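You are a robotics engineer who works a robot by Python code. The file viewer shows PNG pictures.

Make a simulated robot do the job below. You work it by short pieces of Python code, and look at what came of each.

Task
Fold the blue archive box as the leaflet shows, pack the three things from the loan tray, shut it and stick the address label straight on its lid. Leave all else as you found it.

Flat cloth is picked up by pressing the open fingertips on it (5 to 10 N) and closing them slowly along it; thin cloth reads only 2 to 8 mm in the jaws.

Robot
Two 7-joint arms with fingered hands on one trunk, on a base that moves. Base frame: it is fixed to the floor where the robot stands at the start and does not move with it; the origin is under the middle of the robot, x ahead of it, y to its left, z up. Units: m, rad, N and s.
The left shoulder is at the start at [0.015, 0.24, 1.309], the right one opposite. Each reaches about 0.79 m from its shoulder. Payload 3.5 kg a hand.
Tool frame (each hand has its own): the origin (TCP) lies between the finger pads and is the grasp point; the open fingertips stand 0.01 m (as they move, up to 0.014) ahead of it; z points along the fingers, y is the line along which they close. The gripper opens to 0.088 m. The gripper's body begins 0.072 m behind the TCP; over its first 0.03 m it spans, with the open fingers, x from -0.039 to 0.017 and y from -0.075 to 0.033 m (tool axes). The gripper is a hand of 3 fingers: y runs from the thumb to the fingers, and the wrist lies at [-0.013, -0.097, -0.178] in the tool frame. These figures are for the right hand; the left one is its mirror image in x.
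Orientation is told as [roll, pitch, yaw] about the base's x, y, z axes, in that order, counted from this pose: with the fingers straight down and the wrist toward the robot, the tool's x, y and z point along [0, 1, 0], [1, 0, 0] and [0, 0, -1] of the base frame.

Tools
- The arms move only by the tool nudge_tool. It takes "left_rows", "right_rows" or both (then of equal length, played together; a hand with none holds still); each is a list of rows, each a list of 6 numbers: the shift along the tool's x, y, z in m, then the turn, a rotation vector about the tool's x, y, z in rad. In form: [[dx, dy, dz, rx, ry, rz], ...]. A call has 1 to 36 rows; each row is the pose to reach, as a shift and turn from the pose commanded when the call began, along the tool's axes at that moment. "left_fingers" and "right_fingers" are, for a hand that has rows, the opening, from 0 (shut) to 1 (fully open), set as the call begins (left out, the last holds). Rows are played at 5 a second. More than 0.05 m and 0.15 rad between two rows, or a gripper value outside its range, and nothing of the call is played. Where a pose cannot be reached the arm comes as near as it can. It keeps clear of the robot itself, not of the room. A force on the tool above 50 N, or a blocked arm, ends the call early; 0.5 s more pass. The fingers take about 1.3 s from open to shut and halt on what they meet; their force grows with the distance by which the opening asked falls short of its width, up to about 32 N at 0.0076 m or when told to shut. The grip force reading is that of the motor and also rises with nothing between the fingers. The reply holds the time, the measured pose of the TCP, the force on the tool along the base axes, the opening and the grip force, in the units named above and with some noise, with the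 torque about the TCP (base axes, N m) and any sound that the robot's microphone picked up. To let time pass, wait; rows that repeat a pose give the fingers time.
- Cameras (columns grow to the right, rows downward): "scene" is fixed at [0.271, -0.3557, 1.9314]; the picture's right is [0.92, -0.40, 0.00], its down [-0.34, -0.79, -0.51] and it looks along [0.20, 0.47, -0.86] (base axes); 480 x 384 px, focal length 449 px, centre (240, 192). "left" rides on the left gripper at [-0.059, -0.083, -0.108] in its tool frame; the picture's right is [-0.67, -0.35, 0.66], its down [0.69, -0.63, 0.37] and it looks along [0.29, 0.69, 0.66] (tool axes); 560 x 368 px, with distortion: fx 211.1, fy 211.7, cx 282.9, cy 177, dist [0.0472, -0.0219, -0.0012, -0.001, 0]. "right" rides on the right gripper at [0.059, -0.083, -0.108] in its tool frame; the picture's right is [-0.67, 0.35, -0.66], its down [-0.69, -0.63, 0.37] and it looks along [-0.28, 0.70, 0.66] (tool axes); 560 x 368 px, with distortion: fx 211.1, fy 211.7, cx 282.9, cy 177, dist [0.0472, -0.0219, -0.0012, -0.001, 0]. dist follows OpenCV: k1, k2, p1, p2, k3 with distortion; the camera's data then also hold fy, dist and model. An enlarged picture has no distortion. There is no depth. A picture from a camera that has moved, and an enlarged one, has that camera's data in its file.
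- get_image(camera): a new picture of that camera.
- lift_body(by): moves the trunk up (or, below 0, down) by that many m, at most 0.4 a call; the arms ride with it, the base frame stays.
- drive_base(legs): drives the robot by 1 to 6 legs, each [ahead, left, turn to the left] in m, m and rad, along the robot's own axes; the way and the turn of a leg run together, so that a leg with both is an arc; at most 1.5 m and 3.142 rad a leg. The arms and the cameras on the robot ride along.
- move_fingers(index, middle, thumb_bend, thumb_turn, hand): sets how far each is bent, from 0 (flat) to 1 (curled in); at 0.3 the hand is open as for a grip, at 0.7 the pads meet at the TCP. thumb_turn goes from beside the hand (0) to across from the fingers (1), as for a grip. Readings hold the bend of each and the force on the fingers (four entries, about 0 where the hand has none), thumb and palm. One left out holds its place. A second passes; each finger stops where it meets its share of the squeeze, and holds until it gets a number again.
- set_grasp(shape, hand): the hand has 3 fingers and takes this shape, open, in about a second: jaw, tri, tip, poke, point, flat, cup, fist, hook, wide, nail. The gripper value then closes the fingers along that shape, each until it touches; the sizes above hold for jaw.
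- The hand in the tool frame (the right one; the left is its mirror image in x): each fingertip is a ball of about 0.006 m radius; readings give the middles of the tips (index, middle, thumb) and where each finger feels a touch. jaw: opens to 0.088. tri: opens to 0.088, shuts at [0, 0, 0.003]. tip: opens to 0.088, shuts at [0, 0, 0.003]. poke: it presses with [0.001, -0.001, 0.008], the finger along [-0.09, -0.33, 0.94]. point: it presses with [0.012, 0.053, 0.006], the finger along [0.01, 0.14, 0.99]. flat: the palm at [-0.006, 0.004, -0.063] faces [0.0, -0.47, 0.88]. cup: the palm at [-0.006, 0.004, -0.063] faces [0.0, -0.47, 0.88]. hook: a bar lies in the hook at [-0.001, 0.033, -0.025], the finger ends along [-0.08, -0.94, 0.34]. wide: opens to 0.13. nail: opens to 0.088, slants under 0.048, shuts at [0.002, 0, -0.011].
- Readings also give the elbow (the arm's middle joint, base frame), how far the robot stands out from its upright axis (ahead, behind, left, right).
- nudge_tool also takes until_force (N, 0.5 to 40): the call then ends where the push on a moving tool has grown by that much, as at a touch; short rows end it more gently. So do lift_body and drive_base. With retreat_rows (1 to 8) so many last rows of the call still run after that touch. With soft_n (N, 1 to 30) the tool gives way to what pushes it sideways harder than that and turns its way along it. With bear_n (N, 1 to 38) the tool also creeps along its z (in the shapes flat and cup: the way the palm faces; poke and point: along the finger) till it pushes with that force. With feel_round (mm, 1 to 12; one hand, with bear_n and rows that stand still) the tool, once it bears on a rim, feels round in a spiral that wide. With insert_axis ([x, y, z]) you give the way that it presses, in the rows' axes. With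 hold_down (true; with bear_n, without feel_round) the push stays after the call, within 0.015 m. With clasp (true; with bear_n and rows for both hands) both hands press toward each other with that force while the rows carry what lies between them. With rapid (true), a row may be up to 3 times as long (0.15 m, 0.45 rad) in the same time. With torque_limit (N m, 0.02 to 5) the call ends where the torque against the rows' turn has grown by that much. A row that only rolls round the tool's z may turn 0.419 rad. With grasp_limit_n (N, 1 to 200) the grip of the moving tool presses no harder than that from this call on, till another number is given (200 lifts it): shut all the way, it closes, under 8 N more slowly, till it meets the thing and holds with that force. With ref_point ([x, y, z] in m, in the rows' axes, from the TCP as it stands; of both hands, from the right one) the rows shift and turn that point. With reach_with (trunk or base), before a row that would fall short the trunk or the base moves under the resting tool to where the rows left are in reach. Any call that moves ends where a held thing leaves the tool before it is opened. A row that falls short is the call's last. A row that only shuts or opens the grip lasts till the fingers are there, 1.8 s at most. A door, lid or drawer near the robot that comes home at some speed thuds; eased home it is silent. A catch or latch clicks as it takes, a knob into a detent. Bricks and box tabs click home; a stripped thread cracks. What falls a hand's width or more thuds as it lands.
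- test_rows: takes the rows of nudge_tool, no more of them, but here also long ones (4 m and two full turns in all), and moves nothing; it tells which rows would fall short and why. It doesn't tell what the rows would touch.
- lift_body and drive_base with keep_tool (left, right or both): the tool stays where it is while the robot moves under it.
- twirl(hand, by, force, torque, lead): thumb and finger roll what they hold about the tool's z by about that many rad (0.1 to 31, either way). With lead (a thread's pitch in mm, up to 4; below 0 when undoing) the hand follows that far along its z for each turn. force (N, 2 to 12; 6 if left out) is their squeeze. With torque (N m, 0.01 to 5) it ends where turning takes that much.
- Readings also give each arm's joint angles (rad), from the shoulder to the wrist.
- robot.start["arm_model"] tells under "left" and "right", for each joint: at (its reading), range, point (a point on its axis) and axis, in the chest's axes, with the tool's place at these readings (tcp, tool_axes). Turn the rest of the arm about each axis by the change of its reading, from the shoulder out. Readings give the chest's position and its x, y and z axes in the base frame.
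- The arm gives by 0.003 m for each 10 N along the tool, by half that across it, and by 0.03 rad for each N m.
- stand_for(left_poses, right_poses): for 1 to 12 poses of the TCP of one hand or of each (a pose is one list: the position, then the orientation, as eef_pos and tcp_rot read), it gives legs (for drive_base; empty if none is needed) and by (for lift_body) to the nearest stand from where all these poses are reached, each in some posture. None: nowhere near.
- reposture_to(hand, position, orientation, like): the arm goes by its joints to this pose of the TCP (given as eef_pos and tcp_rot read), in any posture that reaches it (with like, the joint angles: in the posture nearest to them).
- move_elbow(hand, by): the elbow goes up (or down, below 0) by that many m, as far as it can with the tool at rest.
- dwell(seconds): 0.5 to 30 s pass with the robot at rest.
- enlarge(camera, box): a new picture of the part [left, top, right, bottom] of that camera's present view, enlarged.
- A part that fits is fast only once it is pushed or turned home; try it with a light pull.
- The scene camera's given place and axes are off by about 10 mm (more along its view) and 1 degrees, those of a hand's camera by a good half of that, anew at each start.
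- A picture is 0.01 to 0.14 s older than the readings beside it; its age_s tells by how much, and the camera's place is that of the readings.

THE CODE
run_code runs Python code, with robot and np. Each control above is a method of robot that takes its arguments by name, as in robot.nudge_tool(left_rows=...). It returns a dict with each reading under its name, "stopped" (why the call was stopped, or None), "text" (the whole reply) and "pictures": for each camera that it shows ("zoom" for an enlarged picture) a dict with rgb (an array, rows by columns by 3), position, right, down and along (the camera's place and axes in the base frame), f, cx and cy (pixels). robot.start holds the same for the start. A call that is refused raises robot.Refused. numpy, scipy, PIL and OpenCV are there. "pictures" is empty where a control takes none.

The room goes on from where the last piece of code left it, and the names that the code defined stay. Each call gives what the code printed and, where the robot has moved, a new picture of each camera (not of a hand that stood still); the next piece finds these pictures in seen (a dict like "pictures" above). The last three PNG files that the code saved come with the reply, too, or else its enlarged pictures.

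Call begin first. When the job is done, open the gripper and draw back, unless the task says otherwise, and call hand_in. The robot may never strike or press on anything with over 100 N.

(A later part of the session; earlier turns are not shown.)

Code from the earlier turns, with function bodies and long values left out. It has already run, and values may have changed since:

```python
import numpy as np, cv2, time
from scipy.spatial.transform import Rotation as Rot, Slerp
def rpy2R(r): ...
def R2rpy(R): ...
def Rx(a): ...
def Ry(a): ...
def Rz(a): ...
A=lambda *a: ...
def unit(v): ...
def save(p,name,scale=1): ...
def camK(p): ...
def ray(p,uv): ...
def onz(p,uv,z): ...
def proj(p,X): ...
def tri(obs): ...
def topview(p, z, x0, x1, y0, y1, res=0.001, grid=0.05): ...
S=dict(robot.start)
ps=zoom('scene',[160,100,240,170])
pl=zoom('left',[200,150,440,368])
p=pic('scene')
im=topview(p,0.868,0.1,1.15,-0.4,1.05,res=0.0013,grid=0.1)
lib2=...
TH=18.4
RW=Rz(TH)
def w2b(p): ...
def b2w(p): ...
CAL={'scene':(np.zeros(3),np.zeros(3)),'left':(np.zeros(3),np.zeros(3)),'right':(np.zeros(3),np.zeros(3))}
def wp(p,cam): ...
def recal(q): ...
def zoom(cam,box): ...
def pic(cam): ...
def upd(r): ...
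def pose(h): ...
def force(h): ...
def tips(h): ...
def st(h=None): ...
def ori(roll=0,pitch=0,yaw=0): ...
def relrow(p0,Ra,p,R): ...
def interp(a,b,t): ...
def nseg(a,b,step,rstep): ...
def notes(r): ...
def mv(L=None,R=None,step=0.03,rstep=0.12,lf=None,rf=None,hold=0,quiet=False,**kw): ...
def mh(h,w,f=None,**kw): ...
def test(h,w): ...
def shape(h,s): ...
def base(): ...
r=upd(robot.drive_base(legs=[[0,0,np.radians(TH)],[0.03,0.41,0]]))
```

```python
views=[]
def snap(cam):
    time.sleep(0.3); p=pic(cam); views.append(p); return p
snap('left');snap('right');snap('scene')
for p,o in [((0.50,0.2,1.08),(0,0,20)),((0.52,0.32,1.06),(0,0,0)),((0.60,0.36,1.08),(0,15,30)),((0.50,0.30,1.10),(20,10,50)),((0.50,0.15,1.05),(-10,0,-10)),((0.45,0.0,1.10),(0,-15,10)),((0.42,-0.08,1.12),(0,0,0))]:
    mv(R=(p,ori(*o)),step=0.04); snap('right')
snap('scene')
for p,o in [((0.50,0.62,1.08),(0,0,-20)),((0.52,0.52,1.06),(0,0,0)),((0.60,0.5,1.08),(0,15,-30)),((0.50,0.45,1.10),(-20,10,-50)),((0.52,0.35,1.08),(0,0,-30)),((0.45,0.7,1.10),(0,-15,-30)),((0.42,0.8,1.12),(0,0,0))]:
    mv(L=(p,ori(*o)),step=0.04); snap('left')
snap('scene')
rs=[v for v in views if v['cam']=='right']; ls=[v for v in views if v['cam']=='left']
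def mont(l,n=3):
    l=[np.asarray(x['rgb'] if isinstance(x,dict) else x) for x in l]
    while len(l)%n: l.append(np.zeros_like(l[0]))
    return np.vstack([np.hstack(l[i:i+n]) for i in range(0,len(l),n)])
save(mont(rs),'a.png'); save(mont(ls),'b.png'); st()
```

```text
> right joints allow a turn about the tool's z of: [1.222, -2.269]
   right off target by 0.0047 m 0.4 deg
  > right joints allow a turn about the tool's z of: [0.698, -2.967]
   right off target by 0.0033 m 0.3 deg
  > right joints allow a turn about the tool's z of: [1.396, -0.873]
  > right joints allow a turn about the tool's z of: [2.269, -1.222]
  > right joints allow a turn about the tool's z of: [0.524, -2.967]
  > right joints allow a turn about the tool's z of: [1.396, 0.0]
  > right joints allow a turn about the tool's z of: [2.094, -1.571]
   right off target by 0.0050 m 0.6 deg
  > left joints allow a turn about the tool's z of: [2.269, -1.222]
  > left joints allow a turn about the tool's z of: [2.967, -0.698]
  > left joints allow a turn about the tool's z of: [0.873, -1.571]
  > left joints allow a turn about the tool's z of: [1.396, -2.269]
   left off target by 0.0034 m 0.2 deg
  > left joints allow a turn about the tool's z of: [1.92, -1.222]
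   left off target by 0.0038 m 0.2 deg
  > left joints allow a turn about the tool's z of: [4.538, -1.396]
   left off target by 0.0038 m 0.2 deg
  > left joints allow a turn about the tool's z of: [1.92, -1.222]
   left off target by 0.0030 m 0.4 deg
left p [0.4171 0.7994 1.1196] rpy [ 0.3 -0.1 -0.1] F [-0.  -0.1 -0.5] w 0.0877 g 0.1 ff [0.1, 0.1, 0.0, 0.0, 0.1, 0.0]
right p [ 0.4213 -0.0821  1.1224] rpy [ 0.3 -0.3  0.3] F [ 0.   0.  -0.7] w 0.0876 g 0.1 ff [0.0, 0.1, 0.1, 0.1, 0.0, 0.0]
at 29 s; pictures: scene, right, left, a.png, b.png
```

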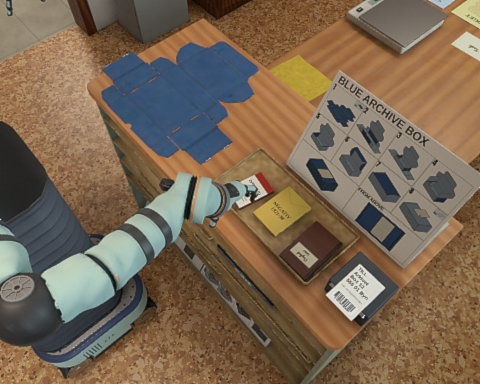

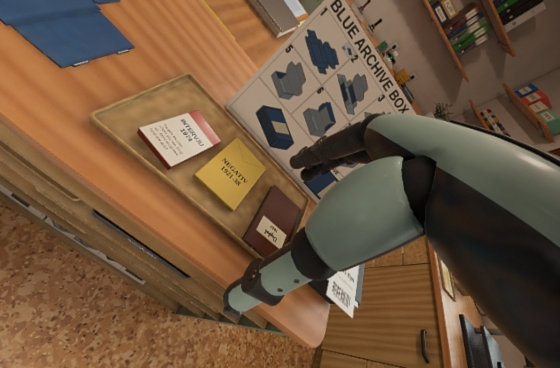

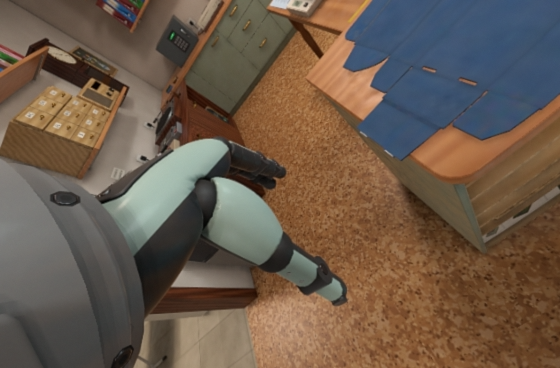

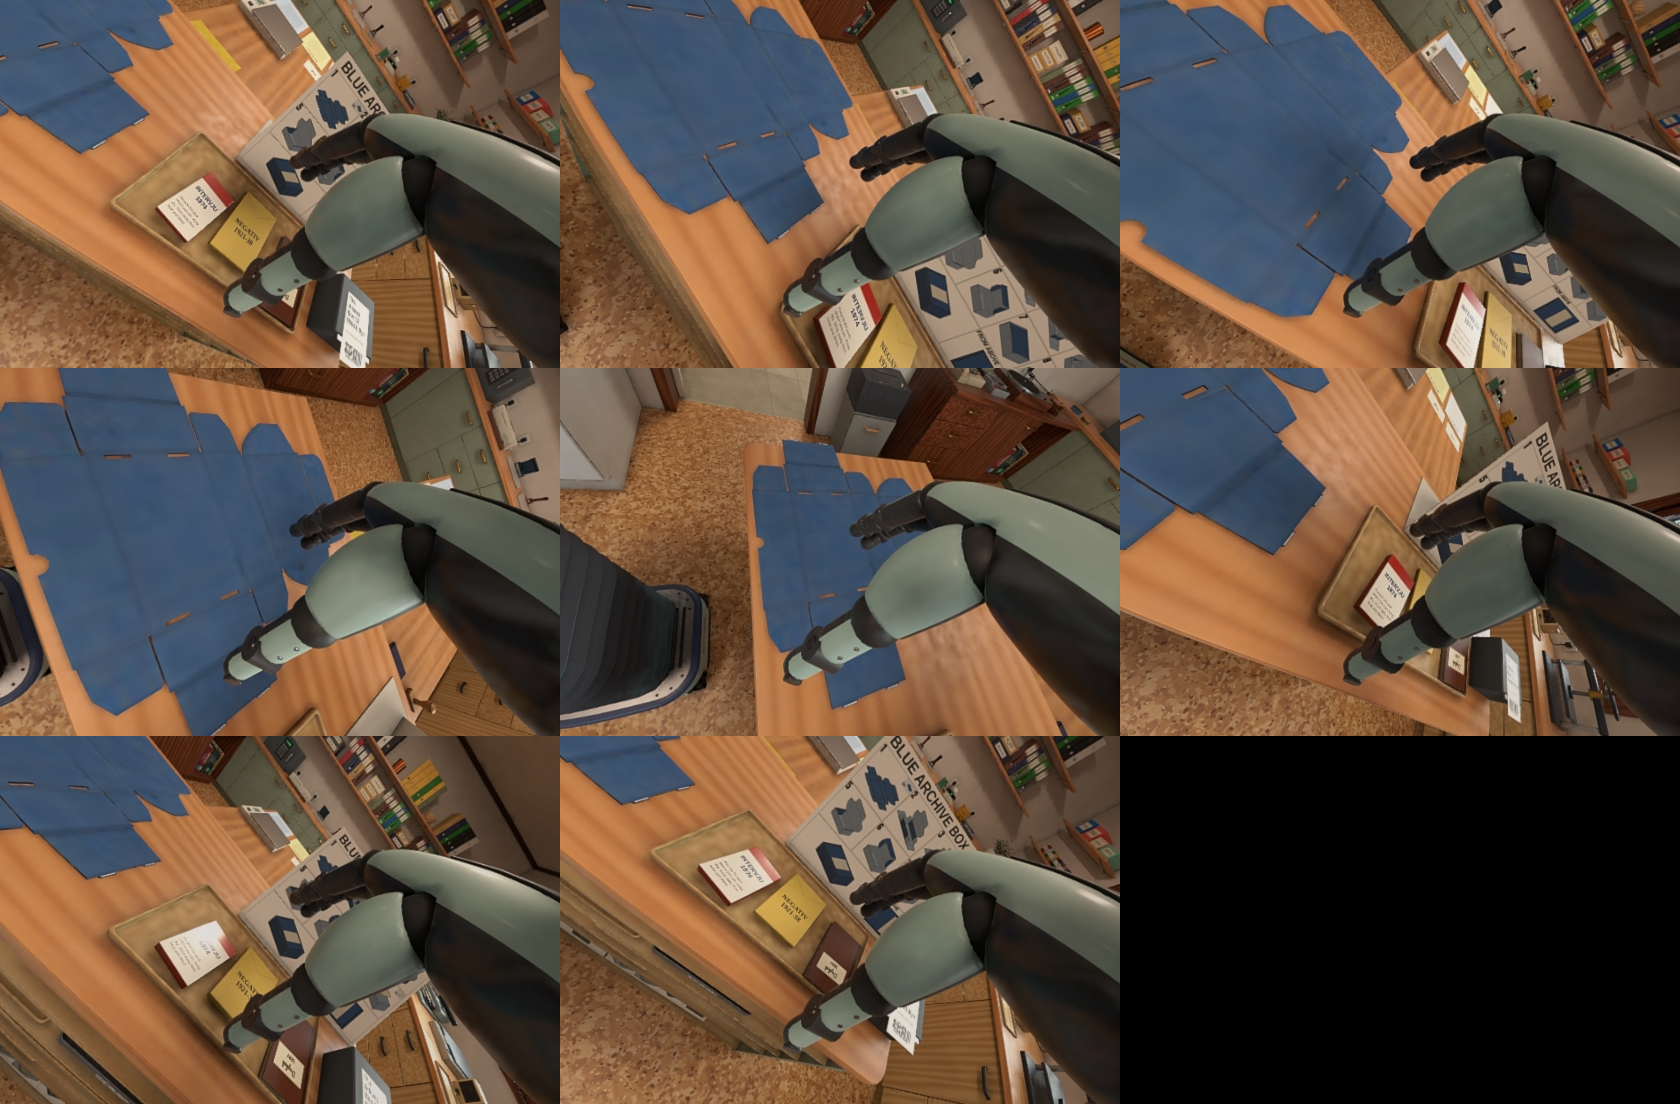

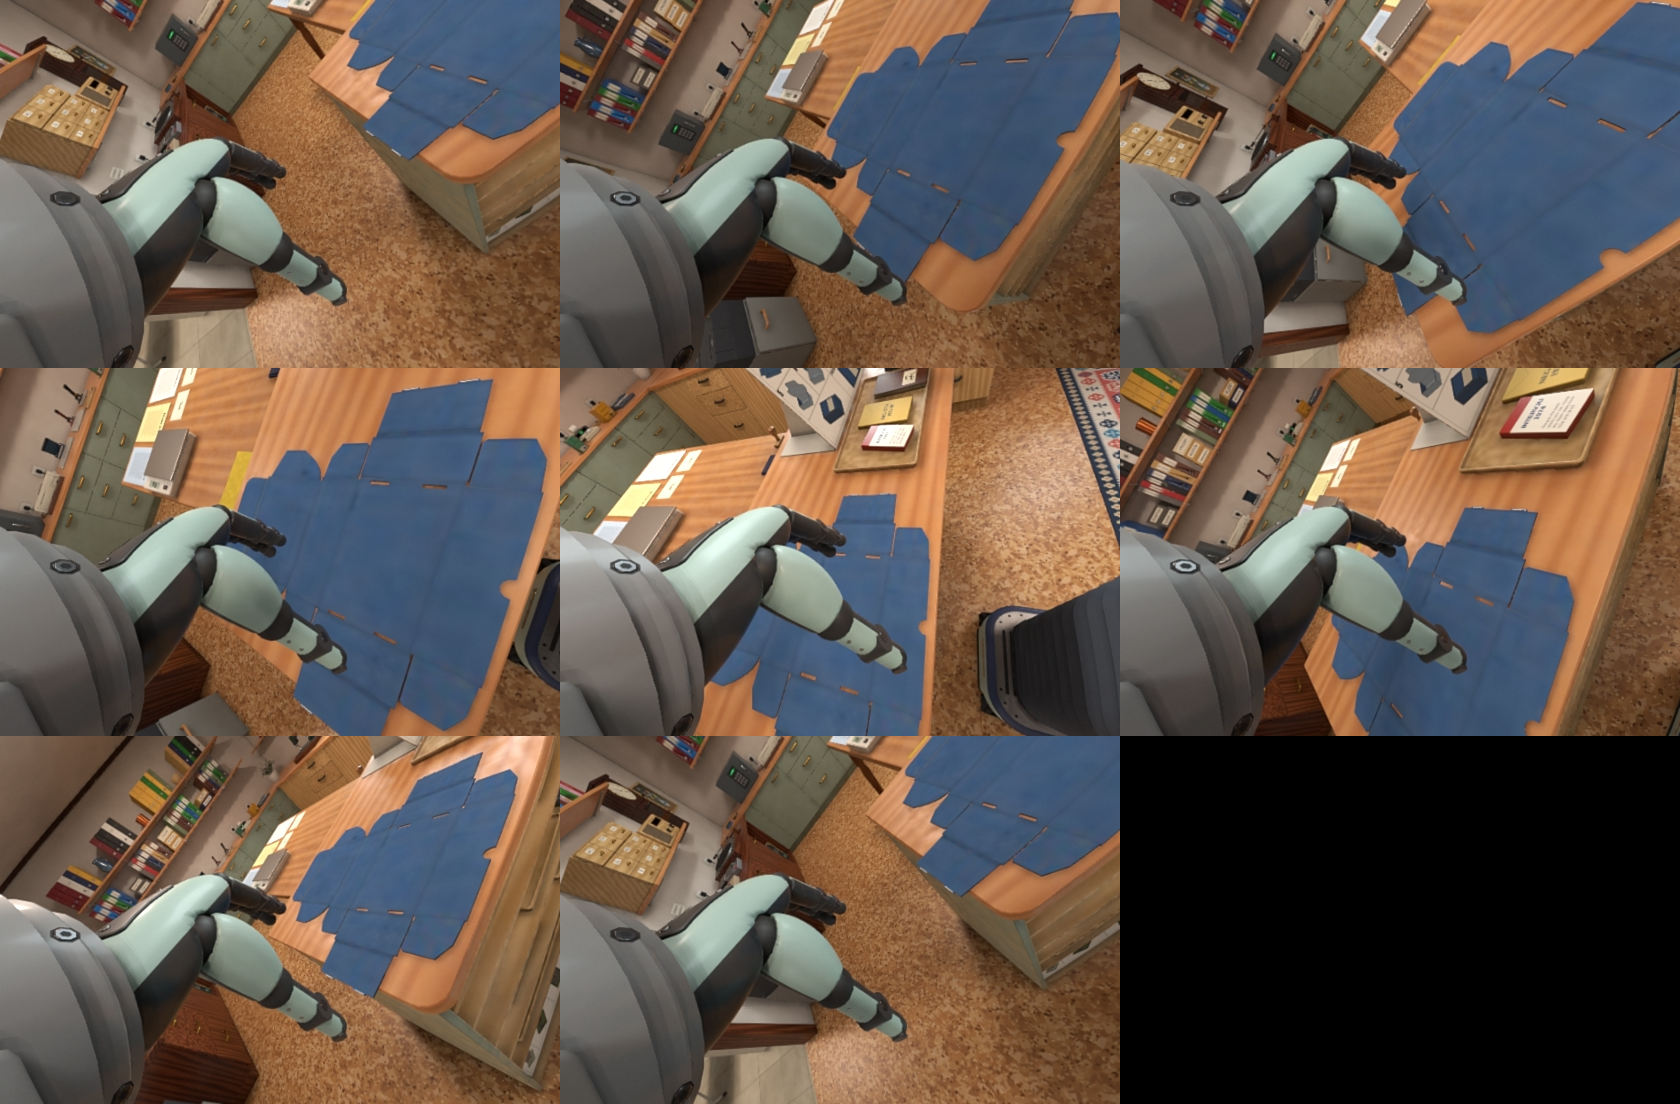

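```python
from scipy.optimize import least_squares
import pickle
pickle.dump(views,open('/workdir/views.pkl','wb'))
def handmask(cam):
    m=np.full((368,560),255,np.uint8)
    if cam=='right':
        cv2.fillPoly(m,[np.array([(215,300),(240,255),(300,220),(305,185),(283,160),(330,125),(380,105),(560,150),(560,368),(480,330),(420,250),(330,285),(235,325)])],0)
    elif cam=='left':
        cv2.fillPoly(m,[np.array([(0,150),(90,190),(150,150),(210,130),(295,160),(285,230),(355,280),(345,312),(250,275),(170,300),(140,368),(0,368)])],0)
    else: return None
    return m
sift=cv2.SIFT_create(nfeatures=4000,contrastThreshold=0.015)
F=[]
for v in views:
    g=cv2.cvtColor(np.asarray(v['rgb']).astype(np.uint8),cv2.COLOR_RGB2GRAY)
    g=cv2.resize(g,None,fx=2,fy=2,interpolation=cv2.INTER_CUBIC)
    m=handmask(v['cam']); 
    if m is not None: m=cv2.resize(m,None,fx=2,fy=2,interpolation=cv2.INTER_NEAREST)
    k,d=sift.detectAndCompute(g,m)
    uv=np.array([kk.pt for kk in k]); uv=(uv-0.25+0.5)/2-0.5
    K,dd,Rc,c=camK(v); xy=cv2.undistortPoints(uv.reshape(-1,1,2),K,dd)[:,0]
    xy=np.c_[xy,np.ones(len(xy))]; xy/=np.linalg.norm(xy,axis=1)[:,None]
    d=np.sqrt(d/d.sum(1,keepdims=True))
    F.append((uv,xy,d.astype(np.float32)))
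bf=cv2.BFMatcher()
def pairres(ci,Ri,cj,Rj,xi,xj):
    a=xi@Ri; b=xj@Rj; t=cj-ci; t=t/np.linalg.norm(t)
    na=np.cross(t,a); nb=np.cross(t,b)
    return np.einsum('ij,ij->i',na,b)/np.sqrt((na**2).sum(1)+(nb**2).sum(1))
M=[]
for i in range(len(views)):
    for j in range(i+1,len(views)):
        _,_,Ri,ci=camK(views[i]); _,_,Rj,cj=camK(views[j])
        if np.linalg.norm(ci-cj)<0.04: continue
        mm=[a for a,b in bf.knnMatch(F[i][2],F[j][2],k=2) if a.distance<0.78*b.distance]
        if len(mm)<5: continue
        ii=np.array([a.queryIdx for a in mm]); jj=np.array([a.trainIdx for a in mm])
        e=pairres(ci,Ri,cj,Rj,F[i][1][ii],F[j][1][jj]); ok=abs(e)<0.02
        if ok.sum()>=6: M.append((i,j,ii[ok],jj[ok]))
print([(i,j,len(a)) for i,j,a,b in M]); print([v['cam'][0] for v in views])
```

```text
[(0, 2, 132), (0, 3, 26), (0, 4, 20), (0, 5, 36), (0, 6, 166), (0, 8, 6), (0, 9, 72), (0, 10, 134), (0, 11, 304), (0, 12, 303), (0, 13, 57), (0, 16, 228), (0, 18, 135), (1, 2, 152), (1, 3, 214), (1, 4, 252), (1, 5, 21), (1, 6, 6), (1, 7, 614), (1, 8, 187), (1, 9, 853), (1, 10, 135), (1, 11, 20), (1, 12, 10), (1, 13, 37), (1, 14, 76), (1, 15, 274), (1, 16, 18), (1, 17, 8), (1, 18, 140), (2, 3, 109), (2, 4, 45), (2, 5, 39), (2, 6, 113), (2, 7, 97), (2, 8, 50), (2, 9, 277), (2, 11, 24), (2, 12, 32), (2, 13, 8), (2, 14, 48), (2, 15, 66), (2, 16, 7), (2, 17, 124), (3, 4, 411), (3, 5, 112), (3, 6, 47), (3, 7, 160), (3, 8, 208), (3, 9, 195), (3, 10, 82), (3, 11, 188), (3, 12, 132), (3, 13, 48), (3, 14, 41), (3, 15, 604), (3, 16, 62), (3, 17, 26), (3, 18, 79), (4, 5, 80), (4, 6, 15), (4, 7, 168), (4, 8, 47), (4, 9, 169), (4, 10, 34), (4, 11, 89), (4, 12, 88), (4, 13, 75), (4, 14, 91), (4, 15, 385), (4, 16, 55), (4, 17, 32), (4, 18, 31), (5, 6, 56), (5, 7, 12), (5, 8, 30), (5, 9,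 9), (5, 10, 38), (5, 11, 35), (5, 12, 49), (5, 13, 126), (5, 14, 53), (5, 15, 49), (5, 16, 15), (5, 17, 47), (5, 18, 35), (6, 7, 53), (6, 8, 6), (6, 10, 143), (6, 11, 43), (6, 12, 83), (6, 13, 43), (6, 14, 85), (6, 15, 62), (6, 16, 8), (6, 17, 181), (6, 18, 138), (7, 8, 37), (7, 9, 679), (7, 10, 70), (7, 11, 67), (7, 12, 6), (7, 13, 29), (7, 14, 115), (7, 15, 183), (7, 16, 25), (7, 18, 74), (8, 9, 139), (8, 10, 32), (8, 11, 68), (8, 12, 34), (8, 13, 11), (8, 15, 145), (8, 16, 80), (8, 17, 16), (8, 18, 31), (9, 10, 261), (9, 11, 16), (9, 12, 22), (9, 13, 10), (9, 14, 89), (9, 15, 173), (9, 16, 19), (9, 17, 61), (9, 18, 240), (10, 11, 27), (10, 12, 33), (10, 13, 10), (10, 14, 49), (10, 15, 62), (10, 16, 10), (10, 17, 130), (11, 12, 409), (11, 13, 328), (11, 14, 41), (11, 15, 310), (11, 16, 181), (11, 17, 311), (11, 18, 30), (12, 13, 90), (12, 14, 20), (12, 15, 118), (12, 16, 36), (12, 17, 321), (12, 18, 28), (13, 14, 72), (13, 15, 100), (13, 16, 106), (13, 17, 58), (13, 18, 8), (14, 15, 138), (14, 16, 30), (14, 18, 59), (15, 16, 126), (15, 18, 47), (16, 17, 236), (16, 18, 8), (17, 18, 137)]
['l', 'r', 's', 'r', 'r', 'r', 'r', 'r', 'r', 'r', 's', 'l', 'l', 'l', 'l', 'l', 'l', 'l', 's']
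at 29 s; pictures: none, as the robot has not moved
```

```python
cams=['scene','left','right']
raw=[]
for v in views:
    r=v['raw']; Rc=np.array([r['right'],r['down'],r['along']]); u,s,vt=np.linalg.svd(Rc); raw.append((r['position'],u@vt))
nv=len(views)
def cps(x):
    out=[]
    for n,(v,(c,Rc)) in enumerate(zip(views,raw)):
        k=cams.index(v['cam']); dt=x[6*k:6*k+3].copy(); dr=x[6*k+3:6*k+6].copy()
        if k>0: dt+=x[18+6*n:21+6*n]; dr+=x[21+6*n:24+6*n]
        out.append((c+Rc.T@dt,Rot.from_rotvec(dr).as_matrix()@Rc))
    return out
rng=np.random.default_rng(0)
M2=[]
for i,j,a,b in M:
    s=rng.permutation(len(a))[:80]; M2.append((i,j,F[i][1][a[s]],F[j][1][b[s]]))
def res(x):
    C=cps(x)
    e=np.concatenate([pairres(*C[i],*C[j],a,b) for i,j,a,b in M2])/0.0012
    e=np.sign(e)*np.sqrt(np.log1p(e*e))
    pr=np.r_[x[:18]/np.r_[[.012]*3,[.017]*3,[.006]*3,[.01]*3,[.006]*3,[.01]*3], x[18:]/np.tile([.0006]*3+[.0012]*3,nv)]
    return np.r_[e,pr*2]
sol=least_squares(res,np.zeros(18+6*nv),x_scale=0.003,max_nfev=40)
print(sol.x[:18].reshape(3,6)); print(np.std(sol.x[18:].reshape(-1,6),0))
C=cps(sol.x); e=np.concatenate([pairres(*C[i],*C[j],a,b) for i,j,a,b in M2]); print(np.median(abs(e)))
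cov=np.linalg.inv(sol.jac.T@sol.jac); print(np.sqrt(np.diag(cov))[:18].reshape(3,6))
for k,c in enumerate(cams): CAL[c]=(sol.x[6*k:6*k+3].copy(),sol.x[6*k+3:6*k+6].copy())
for v in views: recal(v)
# table height from triangulated points
P=[]
for i,j,a,b in M2:
    for xa,xb in zip(a,b):
        va=xa@C[i][1]; vb=xb@C[j][1]
        if np.dot(va,vb)>0.96: continue
        t=np.linalg.lstsq(np.c_[va,-vb],C[j][0]-C[i][0],rcond=None)[0]
        p1=C[i][0]+t[0]*va; p2=C[j][0]+t[1]*vb
        if np.linalg.norm(p1-p2)<0.002: P.append((p1+p2)/2)
P=np.array(P); s=(P[:,0]>0.45)&(P[:,0]<0.95)&(P[:,1]>0.13)&(P[:,1]<0.7)&(abs(P[:,2]-0.87)<0.03)
print(s.sum(),np.percentile(P[s,2],[10,25,50,75,90])); fl=abs(P[:,2])<0.08; print('floor',fl.sum(),np.median(P[fl,2]))
```

```text
[[-0.0023  0.0035 -0.0065 -0.0041  0.0029  0.0046]
 [-0.0058 -0.0008 -0.0047  0.0023 -0.0004 -0.0056]
 [-0.0017  0.0049  0.0141  0.0131  0.0058  0.0028]]
[0.0004 0.0003 0.0004 0.0008 0.0007 0.0006]
0.00039427447371294134
[[0.0007 0.0007 0.0013 0.0005 0.0006 0.0005]
 [0.0005 0.0004 0.0004 0.0005 0.0006 0.0005]
 [0.0004 0.0004 0.0004 0.0005 0.0006 0.0005]]
281 [0.8779 0.8792 0.881  0.8824 0.8843]
floor 1349 0.003161019641478968
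at 29 s; pictures: none, as the robot has not moved
```

```python
p=zoom('scene',[90,30,270,174])
im=topview(p,0.882,0.43,0.96,0.14,0.74,res=0.0005,grid=0.05); save(im,'a.png')
im=topview(views[5],0.882,0.43,0.96,0.14,0.74,res=0.001,grid=0.05); im2=topview(views[13],0.882,0.43,0.96,0.14,0.74,res=0.001,grid=0.05); save(np.hstack([im,im2]),'b.png')
blank0=p
```

```text
at 29 s; pictures: a.png, b.png
```

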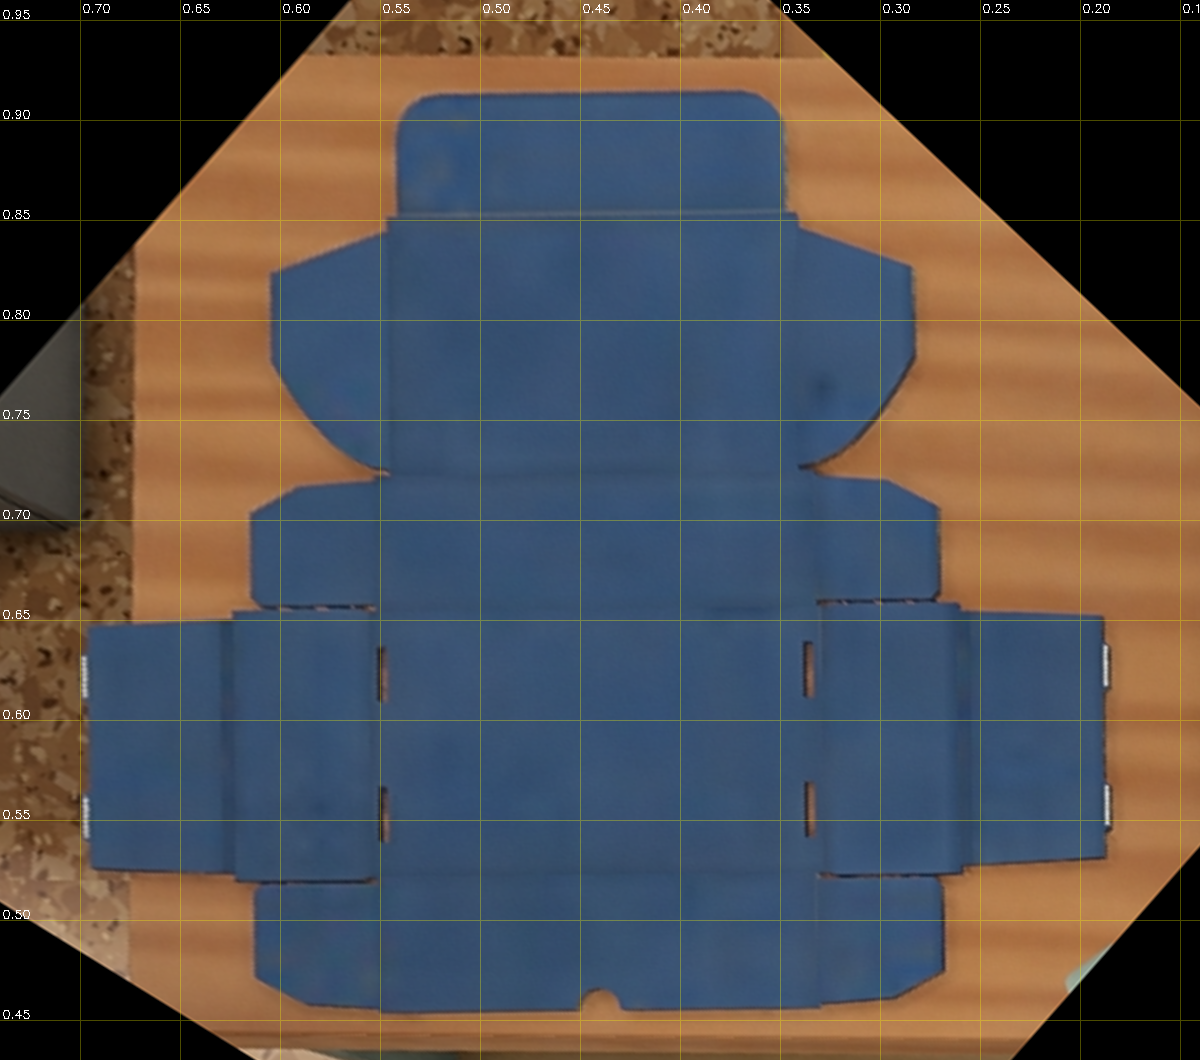

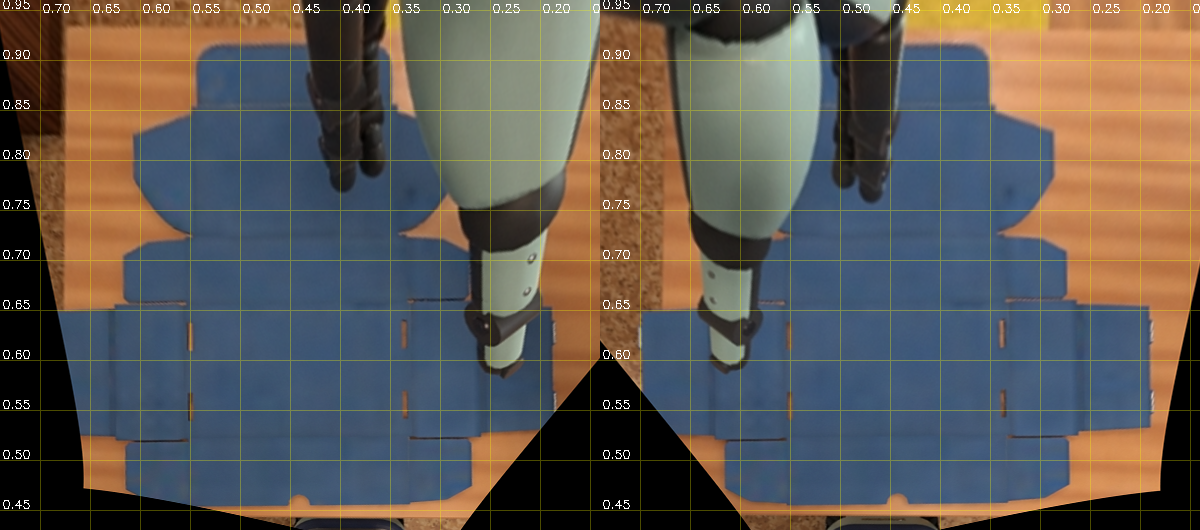

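```python
print(test('right',[((0.37,0.15,1.0),ori(0,-30,30)),((0.37,0.2,0.92),ori(0,-40,45))]))
print(test('left',[((0.45,0.8,1.0),ori(0,-30,-30)),((0.45,0.77,0.92),ori(0,-40,-60))]))
print(S['stands out'])
```

```text
every row is in reach
right fingertips at the last pose, as now bent (base frame): [[0.301, 0.344, 0.947], [0.314, 0.339, 0.947], [0.271, 0.273, 0.885]]
every row is in reach
left fingertips at the last pose, as now bent (base frame): [[0.213, 0.843, 0.95], [0.223, 0.853, 0.95], [0.159, 0.897, 0.887]]
[0.456, 0.265, 0.609, 0.598]
at 29 s; pictures: scene
```

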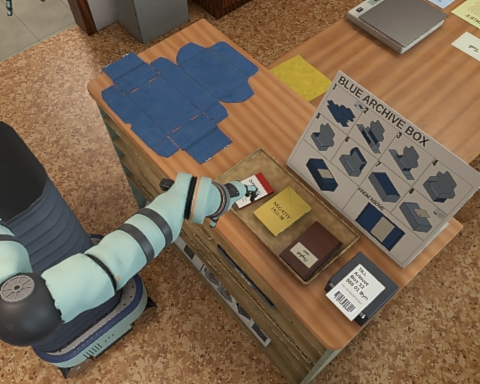

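```python
lib3=r'''
def notes(r):
    t=r.get('text','')
    out=[l for l in t.split('\n') if l and not any(l.startswith(k) for k in ('time','left_','right_','trunk travel','robot x','stands out','chest','right joints allow','left joints allow'))]
    return ' | '.join(out)
def look(p,X,fov=60,size=(900,700),up=(0,0,1)):
    """re-render picture p as an upright pinhole view aimed at X"""
    K,d,Rc,c=camK(p); a=unit(np.array(X)-c); r=unit(np.cross(a,up)); dn=np.cross(a,r)
    f=size[0]/2/np.tan(np.radians(fov/2))
    xx,yy=np.meshgrid(np.arange(size[0])-size[0]/2,np.arange(size[1])-size[1]/2)
    V=a+xx.reshape(-1,1)/f*r+yy.reshape(-1,1)/f*dn
    uv=proj(p,c+V).astype(np.float32)
    im=cv2.remap(np.asarray(p['rgb']).astype(np.uint8),uv[:,0].reshape(xx.shape),uv[:,1].reshape(xx.shape),cv2.INTER_CUBIC)
    return dict(rgb=im,position=c,right=r,down=dn,along=a,f=f,cx=size[0]/2,cy=size[1]/2)
def zat(cam,X,rad,base=None):
    """enlarged picture round the point X, rad m wide"""
    p=base or pic(cam); K,d,Rc,c=camK(p); uv=proj(p,X)[0]; H,Wd=p['rgb'].shape[:2]
    z=(np.array(X)-c)@Rc[2]; hw=min(max(rad/z*K[0,0],Wd/13),Wd/2-1); hh=hw*H/Wd
    x=np.clip(uv[0],hw,Wd-hw); y=np.clip(uv[1],hh,H-hh)
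    return zoom(cam,[x-hw,y-hh,x+hw,y+hh])
def up(p,scale=2):
    q=dict(p); q['rgb']=cv2.resize(np.asarray(p['rgb']).astype(np.uint8),None,fx=scale,fy=scale,interpolation=cv2.INTER_CUBIC)
    q['f']=p['f']*scale; q['fy']=p.get('fy',p['f'])*scale; q['cx']=(p['cx']+.5)*scale-.5; q['cy']=(p['cy']+.5)*scale-.5
    return q
'''
open('/workdir/lib3.py','w').write(lib3); exec(lib3)
mv(R=[((0.37,0.15,1.02),ori(0,-30,30)),((0.37,0.2,0.92),ori(0,-40,45))],L=[((0.45,0.8,1.02),ori(0,-30,-30)),((0.45,0.77,0.92),ori(0,-40,-60))])
pr=pic('right'); pl=pic('left')
save(look(pr,(0.6,0.42,0.88),70,(1200,500)),'a.png'); save(look(pl,(0.65,0.5,0.88),70,(1200,500)),'b.png'); print(pr['position'],pl['position'])
```

```text
left off target by 0.0036 m 0.3 deg
[0.2483 0.1543 0.9443] [0.3333 0.8607 0.9533]
at 33 s; pictures: scene, right, left, a.png, b.png
```

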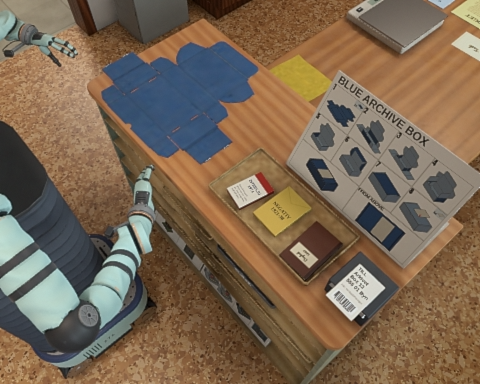

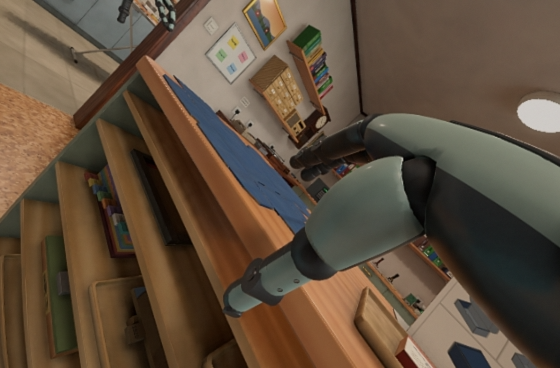

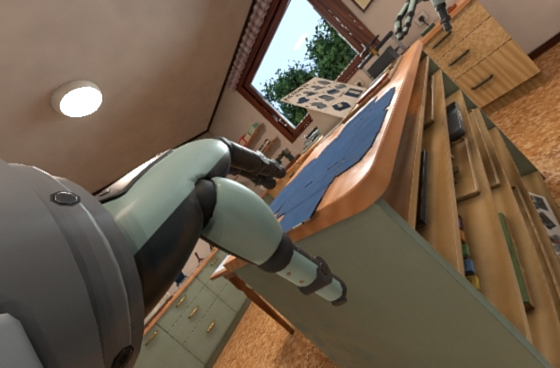

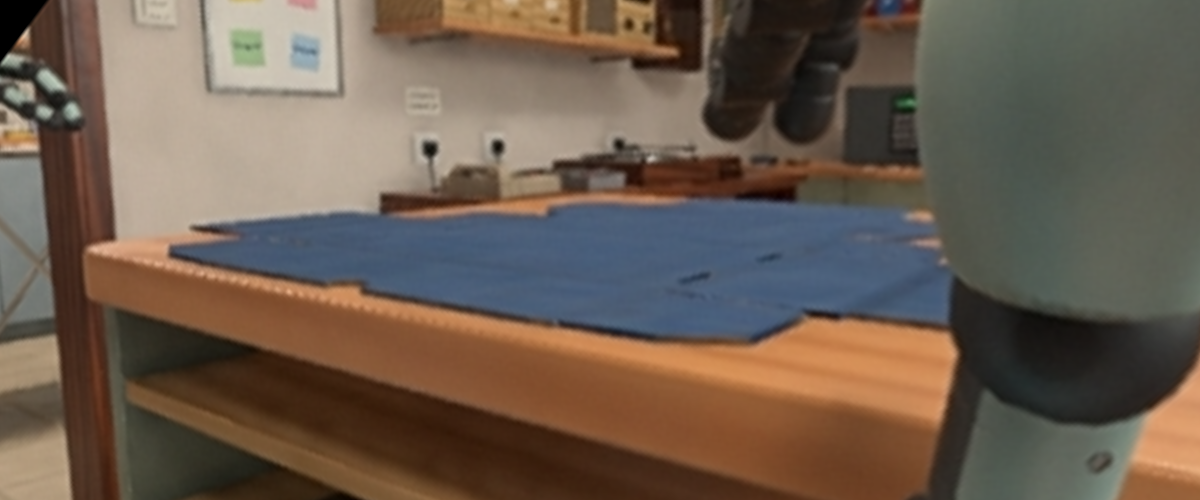

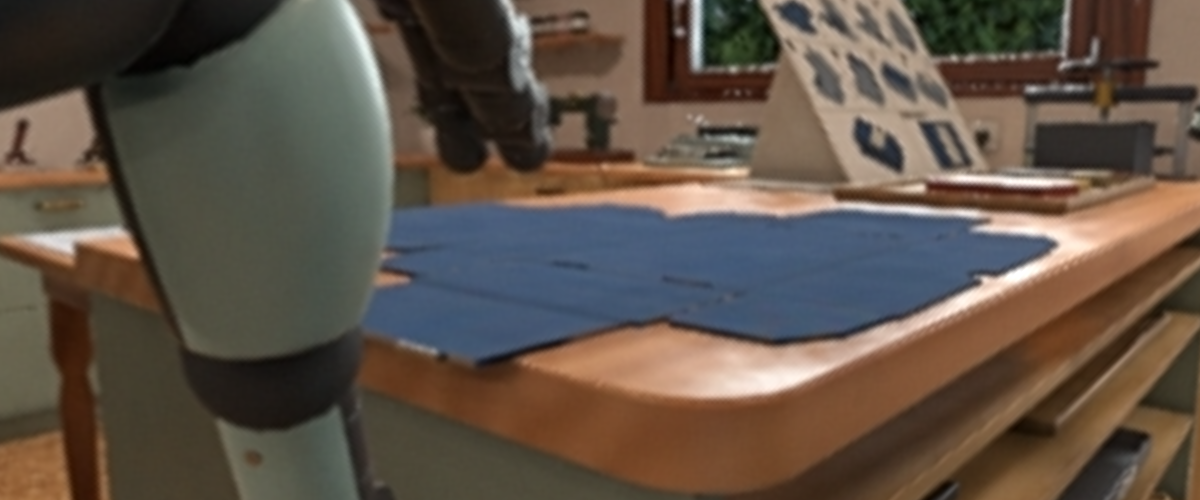

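```python
mv(R=[((0.37,0.15,1.05),ori(0,-30,30)),((0.42,0.0,1.25),ori(-40,0,0))],L=[((0.45,0.8,1.02),ori(0,-30,-30)),((0.45,0.75,1.1),ori(0,0,0))])
sc=pic('scene'); print(sc['position']); p,R=pose('right'); print(R.T@unit(sc['position']-p))
def sideview(h='right',x=0.0):
    p,R=pose(h); z=zat('scene',p+R@A(0,-0.02,-0.07),0.2,sc)
    ys=np.arange(-0.15,0.12,0.0006); zs=np.arange(-0.22,0.04,0.0006); Y,Z=np.meshgrid(ys,zs)
    X=p+np.stack([np.full(Y.size,x),Y.ravel(),Z.ravel()],1)@R.T
    uv=proj(z,X).astype(np.float32); im=np.ascontiguousarray(cv2.remap(np.asarray(z['rgb']).astype(np.uint8),uv[:,0].reshape(Y.shape),uv[:,1].reshape(Y.shape),cv2.INTER_CUBIC))
    ov=im.copy()
    for y in np.arange(-0.14,0.121,0.02): c=int((y+0.15)/0.0006); cv2.line(ov,(c,0),(c,999),(255,255,0) if abs(y)>1e-6 else (255,0,0),1)
    for y in np.arange(-0.22,0.041,0.02): c=int((y+0.22)/0.0006); cv2.line(ov,(0,c),(999,c),(255,255,0) if abs(y)>1e-6 else (255,0,0),1)
    im=cv2.addWeighted(ov,.3,im,.7,0)
    for t in S[h+'_fingertips']: cv2.circle(im,(int((t[1]+.15)/.0006),int((t[2]+.22)/.0006)),10,(255,0,0),1)
    return im
ims=[]
for s in ['jaw','poke','point','flat','hook','wide']:
    shape('right',s); print(s,S['right_fingertips'],S['right_bend']); ims.append(sideview())
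save(mont(ims,3),'a.png')
```

```text
> right hand out of reach, approached as far as the arm can: row 8 (row 8: joint 4 at its end (1 is at the shoulder); short by 0.008 m and 0.035 rad)
   left off target by 0.0650 m 29.7 deg
   right off target by 0.1894 m 46.1 deg
[ 0.1389 -0.4262  1.9353]
[-0.5321 -0.1192 -0.8382]
jaw [[0.0048, 0.049, 0.0018], [-0.0094, 0.0496, 0.0034], [0.0001, -0.0501, 0.0009]] [0.3, 0.3, 0.3, 0.97]
poke [[0.0007, 0.0053, 0.0032], [-0.0063, -0.0022, -0.0368], [0.0107, 0.002, -0.0319]] [0.66, 0.91, 1.0, 0.91]
point [[0.0116, 0.0531, 0.0013], [-0.0075, -0.0056, -0.0453], [0.0158, 0.0293, -0.0237]] [0.26, 0.98, 0.96, 0.57]
flat [[0.0088, 0.0758, -0.0151], [-0.0085, 0.0822, -0.0096], [0.0363, 0.0461, -0.0377]] [0.04, 0.06, 0.34, 0.26]
hook [[0.0068, 0.029, -0.0117], [-0.0093, 0.0346, -0.0058], [0.0405, 0.0414, -0.0358]] [0.55, 0.48, 0.75, 0.11]
wide [[0.0053, 0.0691, -0.0114], [-0.0087, 0.068, -0.0095], [0.007, -0.0638, -0.0071]] [0.14, 0.17, 0.02, 0.83]
at 42 s; pictures: scene, right, left, a.png
```

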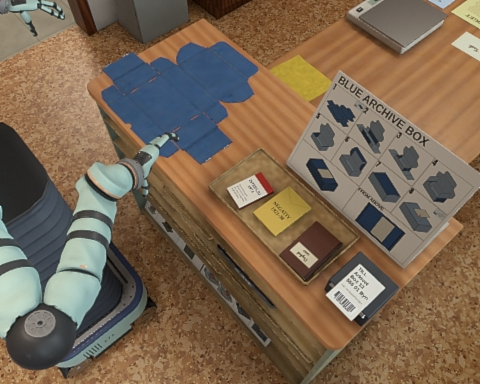

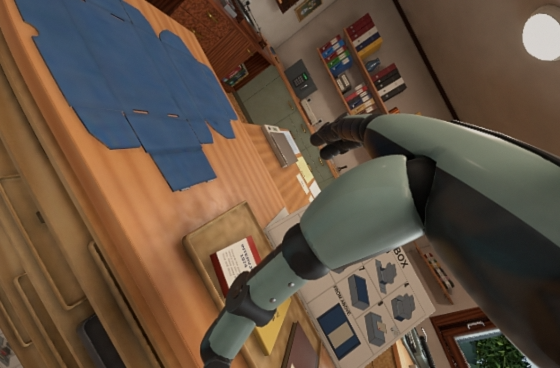

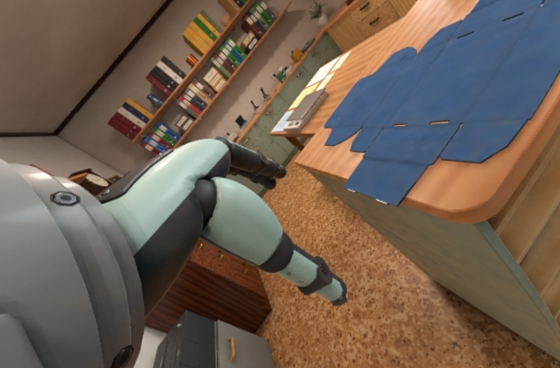

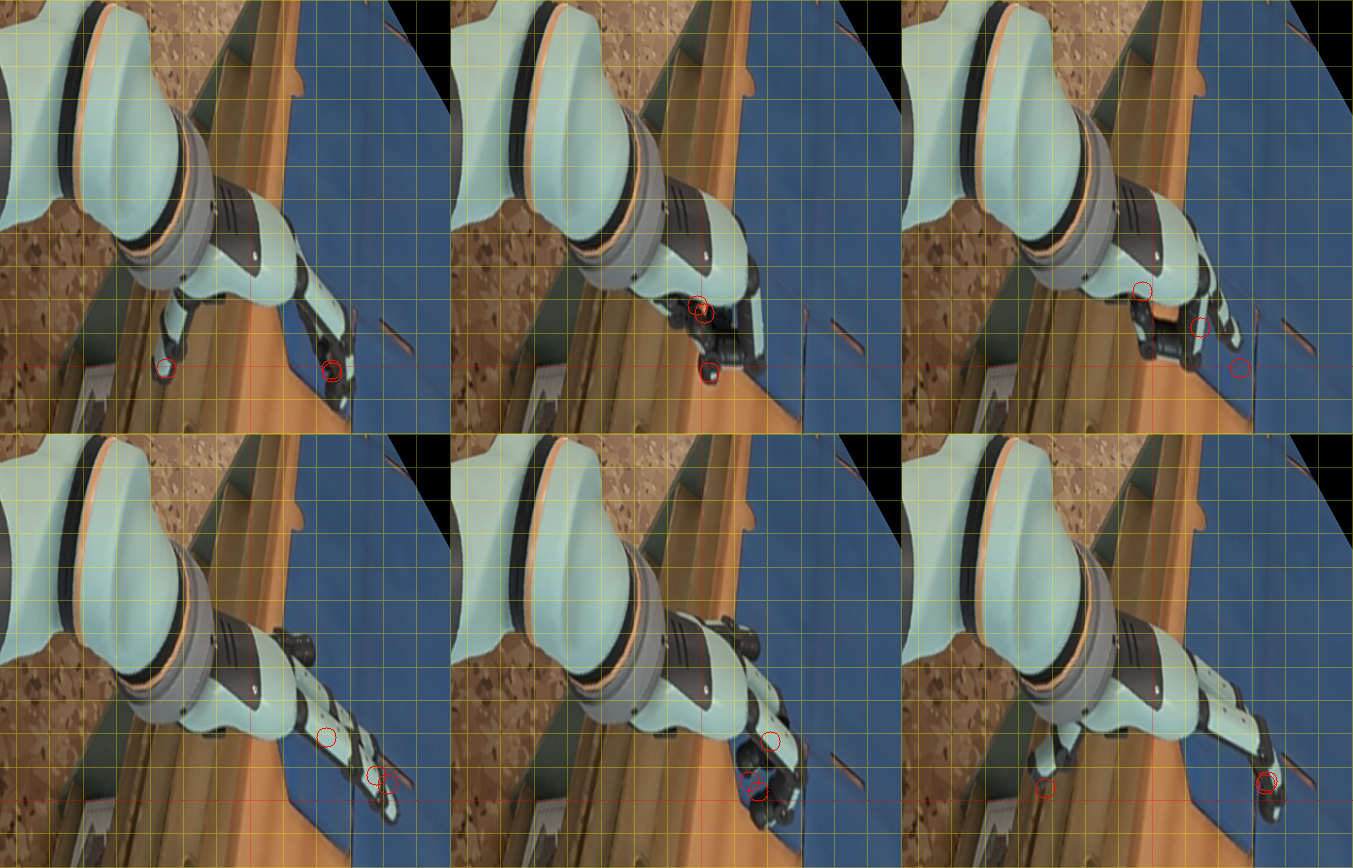

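```python
shape('right','jaw')
print(test('right',[((0.5,0.3,1.05),ori(0,-20,10)),((0.55,0.5,1.03),ori(0,0,0))]))
print(test('left',[((0.52,0.72,1.06),ori(0,-25,-90))]))
mv(R=[((0.5,0.3,1.05),ori(0,-20,10)),((0.55,0.47,1.03),ori(0,0,0))])
mv(L=[((0.47,0.72,1.06),ori(0,-25,-90))])
pl=pic('left'); print(pl['position'],pl['along']); st()
```

```text
every row is in reach
right fingertips at the last pose, as now bent (base frame): [[0.409, 0.668, 1.028], [0.415, 0.655, 1.027], [0.314, 0.632, 1.029]]
every row is in reach
left fingertips at the last pose, as now bent (base frame): [[0.275, 0.802, 1.079], [0.289, 0.805, 1.078], [0.252, 0.889, 1.038]]
[0.4126 0.8436 1.1293] [ 0.2827 -0.9095 -0.3048]
left p [0.4687 0.7185 1.0593] rpy [ -0.1 -25.1 -90.1] F [ 0.3 -0.7  0.4] w 0.0877 g 0.0 ff [0.0, 0.0, 0.1, 0.0, 0.1, 0.0]
right p [0.5492 0.4707 1.0284] rpy [-0.5 -0.1  0.1] F [ 0.4 -0.6 -0.4] w 0.0852 g 0.1 ff [0.0, 0.0, 0.1, 0.0, 0.0, 0.0]
at 50 s; pictures: scene, right, left
```

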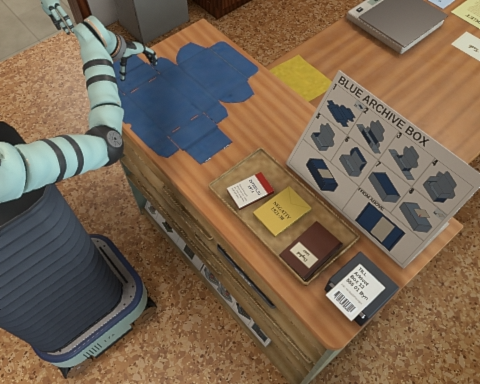

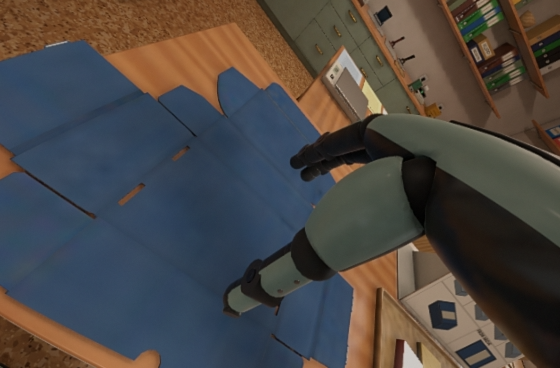

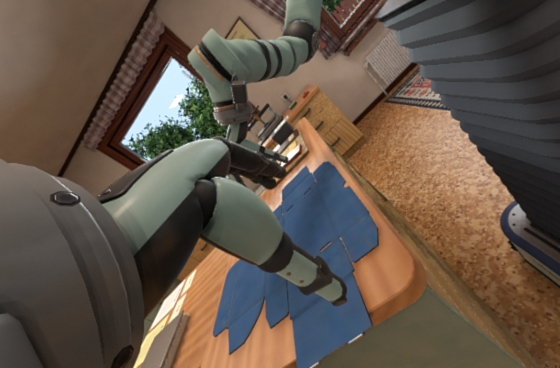

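```python
mv(L=[((0.60,0.70,1.02),ori(0,-30,-75))])
pl=pic('left'); print(pl['position'],pl['along']); st(); print(b2w(S['right_elbow']),S['right_joint angles'])
def sideview(h='right',x=0.0,cam='left',res=0.0005):
    p,R=pose(h); z=zat(cam,p+R@A(0,-0.02,-0.07),0.2)
    ys=np.arange(-0.13,0.11,res); zs=np.arange(-0.2,0.04,res); Y,Z=np.meshgrid(ys,zs)
    X=p+np.stack([np.full(Y.size,x),Y.ravel(),Z.ravel()],1)@R.T
    uv=proj(z,X).astype(np.float32); im=np.ascontiguousarray(cv2.remap(np.asarray(z['rgb']).astype(np.uint8),uv[:,0].reshape(Y.shape),uv[:,1].reshape(Y.shape),cv2.INTER_CUBIC))
    ov=im.copy()
    for y in np.arange(-0.12,0.121,0.02): c=int((y+0.13)/res); cv2.line(ov,(c,0),(c,999),(255,255,0) if abs(y)>1e-6 else (255,0,0),1)
    for y in np.arange(-0.2,0.041,0.02): c=int((y+0.2)/res); cv2.line(ov,(0,c),(999,c),(255,255,0) if abs(y)>1e-6 else (255,0,0),1)
    im=cv2.addWeighted(ov,.3,im,.7,0)
    for t in S[h+'_fingertips']: cv2.circle(im,(int((t[1]+.13)/res),int((t[2]+.2)/res)),12,(255,0,0),1)
    return im
ims=[]
for s in ['jaw','poke','point','flat','hook','wide']:
    shape('right',s); ims.append(sideview())
save(mont(ims,3),'a.png')
ims=[]
for s,f in [('jaw',0.5),('jaw',0),('tip',0),('nail',0.5),('nail',0.2),('nail',0)]:
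    shape('right',s); mh('right',(None,None),f=f,hold=3); print(s,f,S['right_fingertips'],S['right_bend']); ims.append(sideview())
save(mont(ims,3),'b.png')
```

```text
left off target by 0.0037 m 0.3 deg
[0.5106 0.8145 1.0761] [ 0.5206 -0.8235 -0.2256]
left p [0.6003 0.7037 1.02  ] rpy [  0.1 -30.  -74.8] F [-0.2  0.7 -0.9] w 0.0877 g 0.0 ff [0.0, 0.0, 0.1, 0.0, 0.0, 0.0]
right p [0.5502 0.4722 1.0295] rpy [-0.5 -0.2  0.1] F [ 0.4 -0.   0.6] w 0.0852 g 0.0 ff [0.0, 0.0, 0.0, 0.0, 0.0, 0.1]
[0.3058 0.2241 1.1349] [0.951, 0.047, -0.766, 1.377, 0.784, -1.909, 1.609]
jaw 0.5 [[0.0054, 0.0275, 0.0027], [-0.0088, 0.0279, 0.0042], [0.0003, -0.0278, 0.0018]] [0.5, 0.5, 0.5, 1.0]
jaw 0 [[0.005, 0.0273, 0.0028], [-0.0091, 0.0021, 0.0032], [0.0011, -0.0021, 0.0021]] [0.51, 0.71, 0.72, 1.0]
tip 0 [[0.0054, -0.019, -0.0081], [-0.008, 0.0011, -0.0442], [-0.0013, 0.0142, -0.0064]] [0.79, 0.95, 0.91, 1.0]
nail 0.5 [[0.0, 0.0286, -0.0112], [-0.0075, -0.0029, -0.04], [0.0006, -0.0276, -0.0128]] [0.57, 0.93, 0.38, 1.0]
nail 0.2 [[0.0019, 0.0149, -0.0103], [-0.0093, -0.0041, -0.0394], [0.0006, -0.0154, -0.0105]] [0.72, 0.93, 0.5, 1.0]
nail 0 [[0.0039, 0.0021, -0.011], [-0.0065, -0.0028, -0.043], [0.0023, -0.0045, -0.0124]] [0.77, 0.96, 0.55, 1.0]
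at 87 s; pictures: scene, right, left, a.png, b.png
```

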